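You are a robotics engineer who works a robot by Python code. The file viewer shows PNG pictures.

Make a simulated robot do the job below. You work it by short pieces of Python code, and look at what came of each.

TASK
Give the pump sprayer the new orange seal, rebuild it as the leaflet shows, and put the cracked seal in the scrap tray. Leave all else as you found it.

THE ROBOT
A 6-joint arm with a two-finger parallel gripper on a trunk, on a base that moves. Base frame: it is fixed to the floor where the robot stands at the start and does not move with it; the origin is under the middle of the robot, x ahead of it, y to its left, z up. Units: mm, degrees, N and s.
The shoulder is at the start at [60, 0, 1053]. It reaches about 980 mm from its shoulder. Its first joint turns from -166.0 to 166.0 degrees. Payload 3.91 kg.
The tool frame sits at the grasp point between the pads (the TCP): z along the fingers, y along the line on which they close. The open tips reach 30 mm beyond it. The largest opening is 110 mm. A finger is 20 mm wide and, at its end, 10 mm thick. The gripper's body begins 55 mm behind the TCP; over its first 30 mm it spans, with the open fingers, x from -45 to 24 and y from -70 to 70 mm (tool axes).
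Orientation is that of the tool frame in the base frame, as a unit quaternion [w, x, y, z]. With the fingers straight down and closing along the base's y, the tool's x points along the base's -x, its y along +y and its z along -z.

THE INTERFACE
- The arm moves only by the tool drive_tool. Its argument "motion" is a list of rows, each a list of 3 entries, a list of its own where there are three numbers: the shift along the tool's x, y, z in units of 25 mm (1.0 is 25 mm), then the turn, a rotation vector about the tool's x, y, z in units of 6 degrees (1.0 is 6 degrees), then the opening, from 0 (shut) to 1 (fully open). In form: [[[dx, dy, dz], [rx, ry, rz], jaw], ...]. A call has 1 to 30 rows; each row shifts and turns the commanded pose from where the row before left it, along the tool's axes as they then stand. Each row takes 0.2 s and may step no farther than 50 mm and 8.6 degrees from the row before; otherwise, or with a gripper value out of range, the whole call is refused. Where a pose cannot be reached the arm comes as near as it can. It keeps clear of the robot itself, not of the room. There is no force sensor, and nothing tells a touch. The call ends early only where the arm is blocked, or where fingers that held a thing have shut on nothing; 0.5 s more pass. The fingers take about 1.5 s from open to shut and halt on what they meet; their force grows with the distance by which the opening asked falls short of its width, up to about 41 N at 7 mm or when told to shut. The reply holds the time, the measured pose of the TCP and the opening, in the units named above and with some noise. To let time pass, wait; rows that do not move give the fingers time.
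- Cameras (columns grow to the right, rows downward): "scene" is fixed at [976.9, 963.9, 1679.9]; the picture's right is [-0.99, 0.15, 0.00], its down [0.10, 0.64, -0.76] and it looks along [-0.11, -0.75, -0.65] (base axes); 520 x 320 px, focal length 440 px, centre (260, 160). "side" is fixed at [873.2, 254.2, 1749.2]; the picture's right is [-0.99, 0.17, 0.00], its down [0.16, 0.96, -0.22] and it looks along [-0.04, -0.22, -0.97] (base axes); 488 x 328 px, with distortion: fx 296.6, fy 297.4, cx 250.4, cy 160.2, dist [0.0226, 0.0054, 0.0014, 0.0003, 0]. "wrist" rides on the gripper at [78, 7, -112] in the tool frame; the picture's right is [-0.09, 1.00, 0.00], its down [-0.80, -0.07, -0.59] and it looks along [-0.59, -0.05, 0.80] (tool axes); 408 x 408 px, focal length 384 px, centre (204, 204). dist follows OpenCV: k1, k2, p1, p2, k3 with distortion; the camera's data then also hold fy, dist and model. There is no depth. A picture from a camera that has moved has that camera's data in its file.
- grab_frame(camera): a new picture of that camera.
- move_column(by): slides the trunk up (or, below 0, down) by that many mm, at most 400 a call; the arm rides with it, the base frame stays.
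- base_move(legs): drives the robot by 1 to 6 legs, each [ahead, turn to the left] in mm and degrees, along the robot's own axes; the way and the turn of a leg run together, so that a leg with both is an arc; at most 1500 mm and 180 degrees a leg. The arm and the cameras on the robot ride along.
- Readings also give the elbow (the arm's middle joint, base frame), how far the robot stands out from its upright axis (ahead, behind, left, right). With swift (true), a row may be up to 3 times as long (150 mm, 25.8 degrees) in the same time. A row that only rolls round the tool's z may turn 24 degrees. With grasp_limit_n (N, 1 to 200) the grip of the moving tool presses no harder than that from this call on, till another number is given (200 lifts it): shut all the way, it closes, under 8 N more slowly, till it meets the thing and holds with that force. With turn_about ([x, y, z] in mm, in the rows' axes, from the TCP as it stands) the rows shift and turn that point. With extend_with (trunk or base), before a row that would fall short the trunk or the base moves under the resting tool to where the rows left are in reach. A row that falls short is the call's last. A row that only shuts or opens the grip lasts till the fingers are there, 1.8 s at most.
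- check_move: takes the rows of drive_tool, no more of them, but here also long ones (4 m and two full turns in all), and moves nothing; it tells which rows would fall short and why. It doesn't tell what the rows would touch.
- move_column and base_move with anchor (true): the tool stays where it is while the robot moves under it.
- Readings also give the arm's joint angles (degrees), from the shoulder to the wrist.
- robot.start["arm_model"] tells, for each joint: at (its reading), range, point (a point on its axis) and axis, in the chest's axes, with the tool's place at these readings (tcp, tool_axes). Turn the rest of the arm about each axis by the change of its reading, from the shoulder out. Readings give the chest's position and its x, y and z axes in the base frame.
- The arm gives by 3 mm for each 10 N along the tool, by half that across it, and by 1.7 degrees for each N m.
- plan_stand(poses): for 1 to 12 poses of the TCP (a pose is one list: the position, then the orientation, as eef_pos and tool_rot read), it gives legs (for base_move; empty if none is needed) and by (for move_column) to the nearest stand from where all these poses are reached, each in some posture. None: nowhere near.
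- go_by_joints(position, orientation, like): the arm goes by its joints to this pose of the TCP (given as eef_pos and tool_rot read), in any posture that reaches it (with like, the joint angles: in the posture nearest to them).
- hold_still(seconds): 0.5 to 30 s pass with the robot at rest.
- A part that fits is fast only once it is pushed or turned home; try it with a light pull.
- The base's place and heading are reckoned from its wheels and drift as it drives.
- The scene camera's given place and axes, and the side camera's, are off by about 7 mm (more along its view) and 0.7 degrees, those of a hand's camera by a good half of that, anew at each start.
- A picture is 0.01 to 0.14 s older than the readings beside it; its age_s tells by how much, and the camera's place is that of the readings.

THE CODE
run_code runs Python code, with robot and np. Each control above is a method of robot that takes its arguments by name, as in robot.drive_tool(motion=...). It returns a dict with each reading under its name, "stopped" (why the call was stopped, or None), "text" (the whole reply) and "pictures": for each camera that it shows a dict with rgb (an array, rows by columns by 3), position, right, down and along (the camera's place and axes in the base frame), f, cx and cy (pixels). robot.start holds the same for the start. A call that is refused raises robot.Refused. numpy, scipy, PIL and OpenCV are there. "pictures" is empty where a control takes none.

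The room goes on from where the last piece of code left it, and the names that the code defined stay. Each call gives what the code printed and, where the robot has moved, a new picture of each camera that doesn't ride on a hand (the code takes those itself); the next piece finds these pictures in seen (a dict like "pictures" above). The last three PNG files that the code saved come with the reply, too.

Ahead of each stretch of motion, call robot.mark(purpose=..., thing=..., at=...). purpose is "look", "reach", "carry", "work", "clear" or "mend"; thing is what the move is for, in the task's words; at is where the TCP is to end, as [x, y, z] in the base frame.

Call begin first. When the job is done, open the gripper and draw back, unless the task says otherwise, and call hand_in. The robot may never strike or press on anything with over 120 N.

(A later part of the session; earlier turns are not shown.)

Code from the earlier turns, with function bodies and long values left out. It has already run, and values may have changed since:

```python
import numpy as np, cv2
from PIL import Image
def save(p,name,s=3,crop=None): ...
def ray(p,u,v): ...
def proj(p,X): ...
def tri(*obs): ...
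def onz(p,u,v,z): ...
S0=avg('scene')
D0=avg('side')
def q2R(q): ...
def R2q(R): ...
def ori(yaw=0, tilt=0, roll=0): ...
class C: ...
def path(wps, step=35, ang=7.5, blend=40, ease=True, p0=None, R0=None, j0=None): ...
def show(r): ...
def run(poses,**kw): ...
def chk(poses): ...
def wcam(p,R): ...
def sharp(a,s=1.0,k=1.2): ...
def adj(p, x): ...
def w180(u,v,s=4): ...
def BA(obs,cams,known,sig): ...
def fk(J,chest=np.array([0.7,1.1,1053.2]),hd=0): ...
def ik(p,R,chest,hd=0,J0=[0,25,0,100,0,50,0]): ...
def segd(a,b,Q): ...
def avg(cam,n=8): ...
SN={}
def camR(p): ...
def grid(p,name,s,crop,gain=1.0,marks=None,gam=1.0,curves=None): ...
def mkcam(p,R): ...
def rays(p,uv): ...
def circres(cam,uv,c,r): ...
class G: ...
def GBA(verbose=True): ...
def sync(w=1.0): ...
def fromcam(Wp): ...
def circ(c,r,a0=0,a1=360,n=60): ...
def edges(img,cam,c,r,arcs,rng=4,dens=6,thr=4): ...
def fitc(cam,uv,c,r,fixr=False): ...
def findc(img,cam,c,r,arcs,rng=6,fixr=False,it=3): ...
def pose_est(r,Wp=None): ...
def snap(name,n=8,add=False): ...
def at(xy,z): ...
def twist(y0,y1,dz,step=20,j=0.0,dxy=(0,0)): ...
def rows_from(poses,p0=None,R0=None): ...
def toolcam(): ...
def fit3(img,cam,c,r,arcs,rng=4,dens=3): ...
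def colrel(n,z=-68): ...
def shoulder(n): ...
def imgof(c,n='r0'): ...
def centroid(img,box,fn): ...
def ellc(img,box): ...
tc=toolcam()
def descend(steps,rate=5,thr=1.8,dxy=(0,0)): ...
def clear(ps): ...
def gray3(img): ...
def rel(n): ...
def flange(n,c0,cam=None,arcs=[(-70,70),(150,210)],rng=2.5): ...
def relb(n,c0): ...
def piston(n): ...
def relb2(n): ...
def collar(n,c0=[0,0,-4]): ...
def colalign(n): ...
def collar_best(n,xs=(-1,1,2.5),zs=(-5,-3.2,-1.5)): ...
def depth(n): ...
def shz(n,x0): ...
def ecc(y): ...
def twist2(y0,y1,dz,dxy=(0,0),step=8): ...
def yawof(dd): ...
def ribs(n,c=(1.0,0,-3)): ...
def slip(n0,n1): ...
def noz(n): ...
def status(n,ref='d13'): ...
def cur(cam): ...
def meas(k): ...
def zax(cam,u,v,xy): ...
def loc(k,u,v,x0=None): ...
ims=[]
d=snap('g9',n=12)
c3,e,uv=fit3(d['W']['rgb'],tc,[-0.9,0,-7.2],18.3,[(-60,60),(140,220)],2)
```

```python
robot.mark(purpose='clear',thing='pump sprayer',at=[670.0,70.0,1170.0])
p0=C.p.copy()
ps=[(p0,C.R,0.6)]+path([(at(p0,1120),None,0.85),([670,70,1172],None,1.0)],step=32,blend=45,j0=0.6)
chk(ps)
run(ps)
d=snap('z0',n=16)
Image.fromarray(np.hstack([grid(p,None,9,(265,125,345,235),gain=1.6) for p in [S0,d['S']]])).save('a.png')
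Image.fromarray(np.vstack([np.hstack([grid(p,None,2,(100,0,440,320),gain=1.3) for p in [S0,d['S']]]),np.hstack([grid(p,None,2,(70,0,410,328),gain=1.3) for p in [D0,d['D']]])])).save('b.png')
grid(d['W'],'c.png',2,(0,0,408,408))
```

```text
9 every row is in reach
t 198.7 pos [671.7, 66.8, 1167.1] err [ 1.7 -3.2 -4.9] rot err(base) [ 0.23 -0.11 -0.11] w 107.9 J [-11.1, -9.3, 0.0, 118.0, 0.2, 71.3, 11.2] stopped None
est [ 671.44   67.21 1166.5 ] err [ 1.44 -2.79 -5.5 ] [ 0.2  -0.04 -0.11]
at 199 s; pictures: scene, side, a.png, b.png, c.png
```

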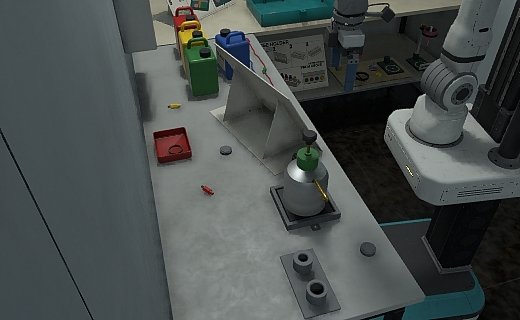

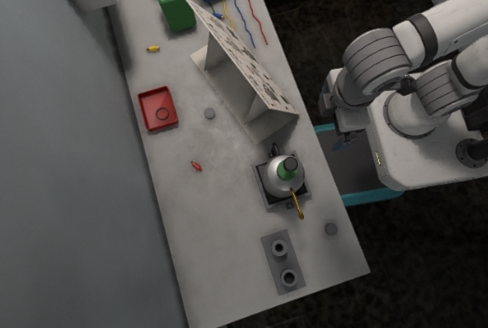

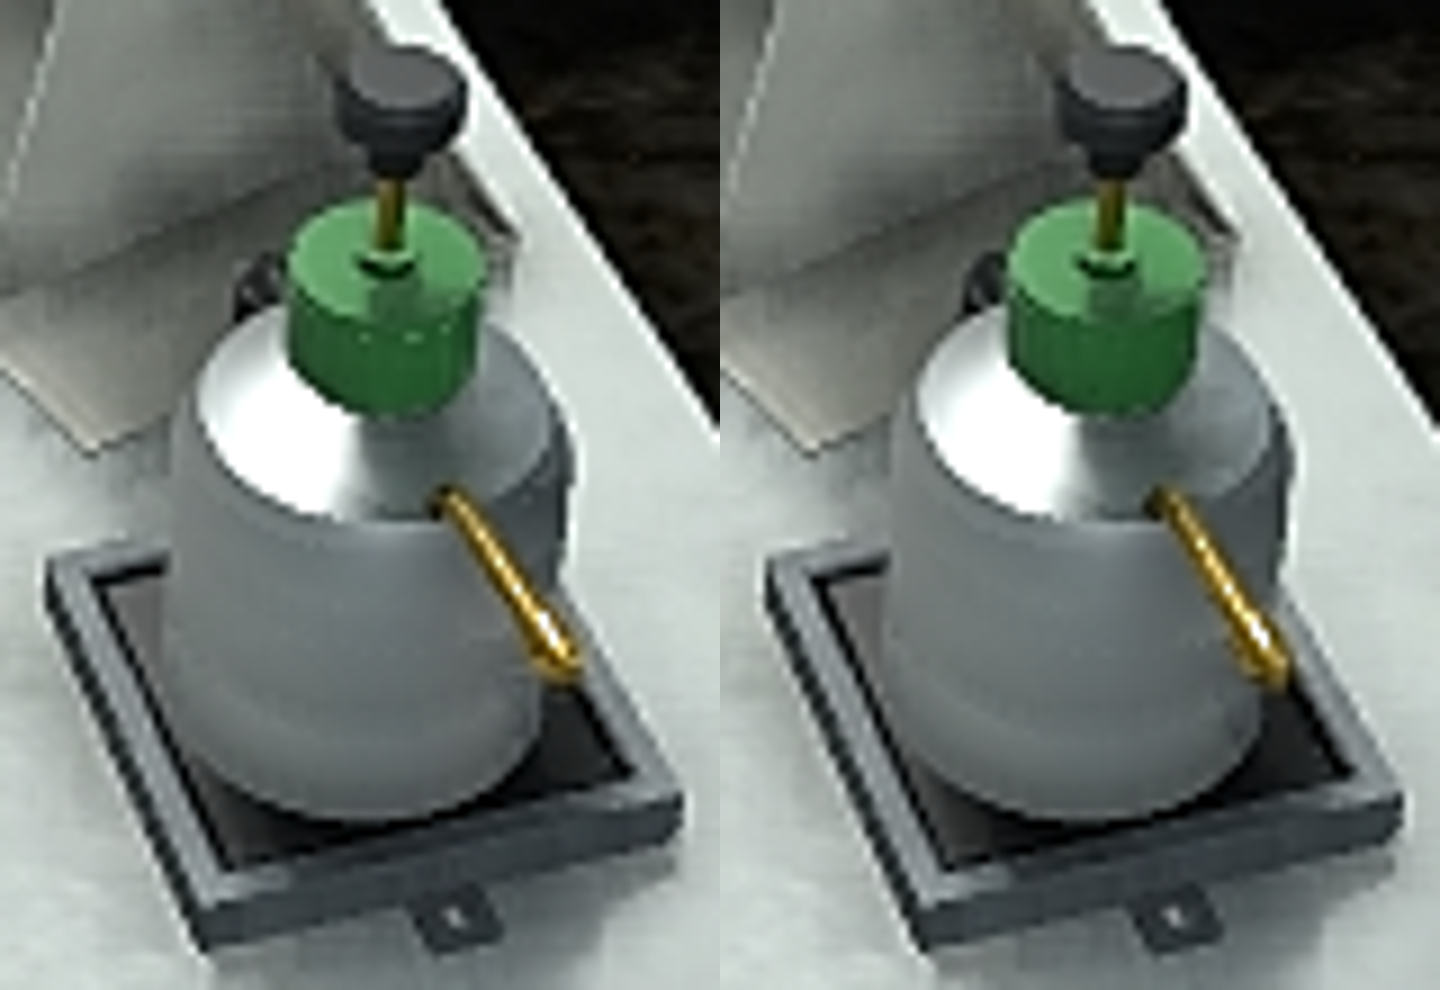

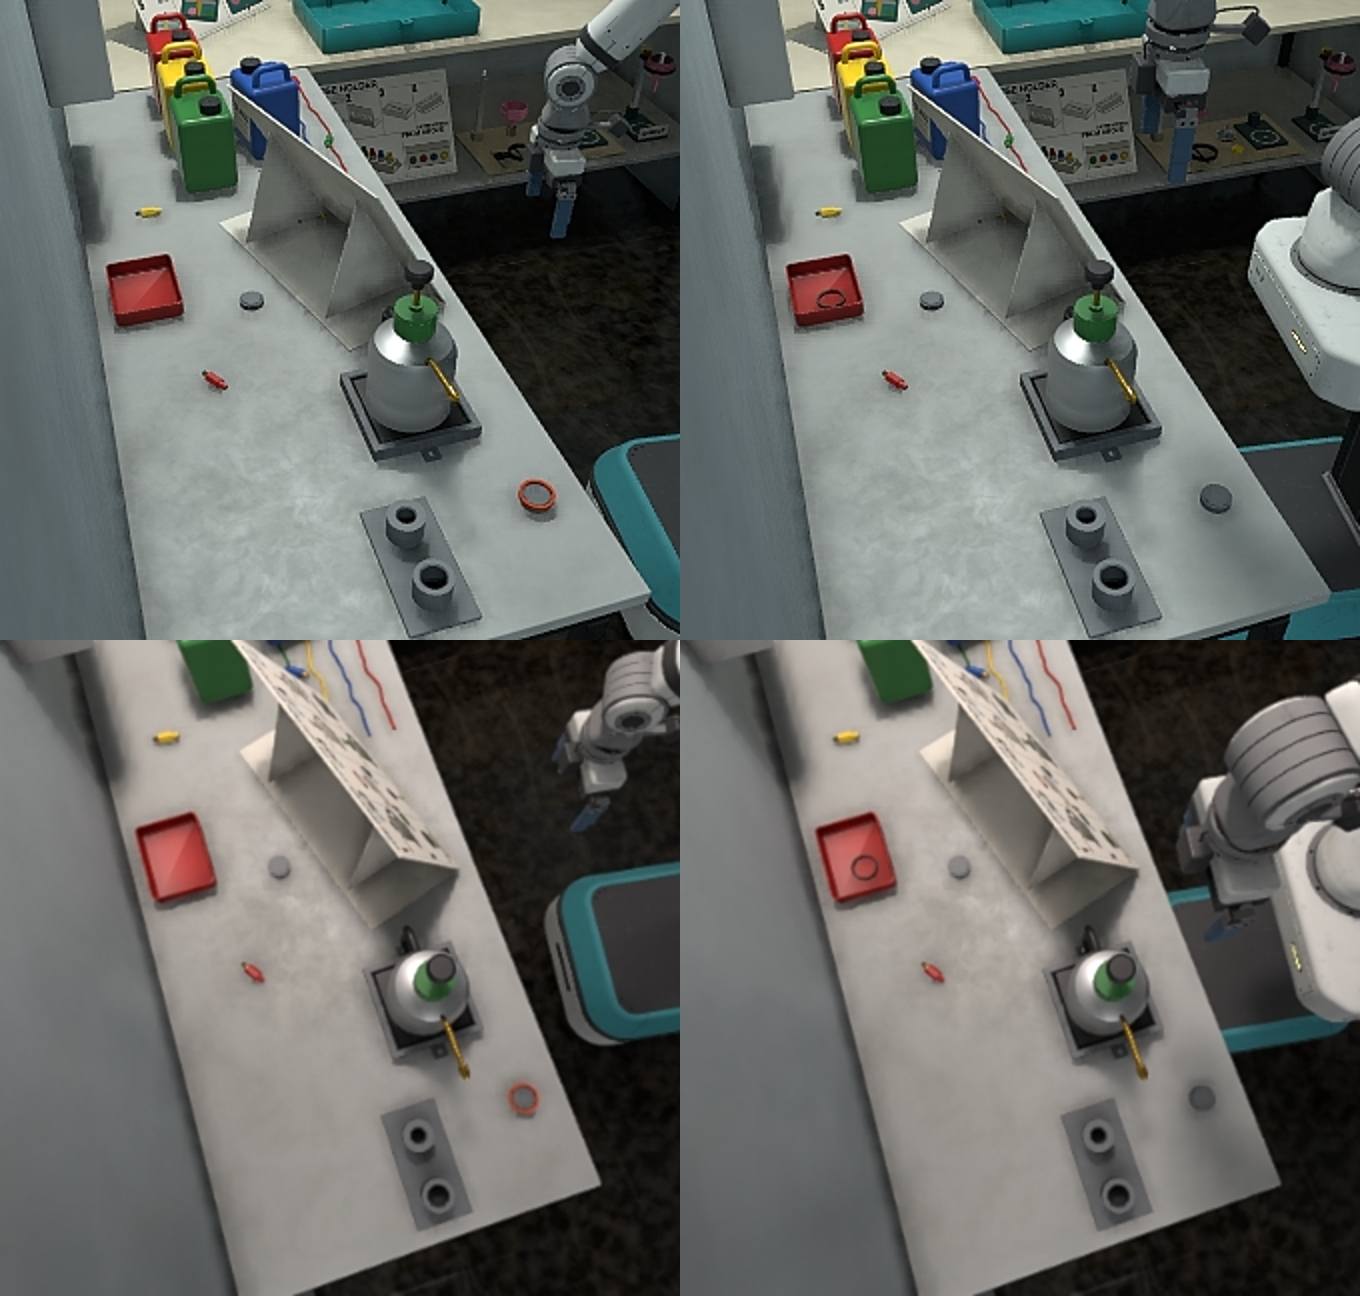

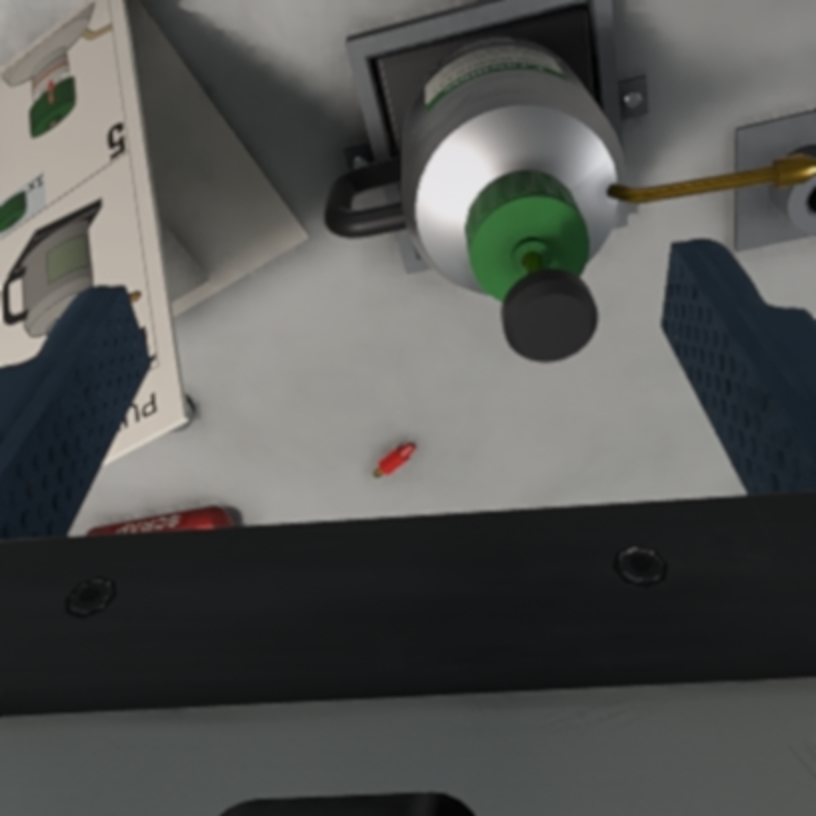

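Request:
hand_in()

```text
Handed in.
```

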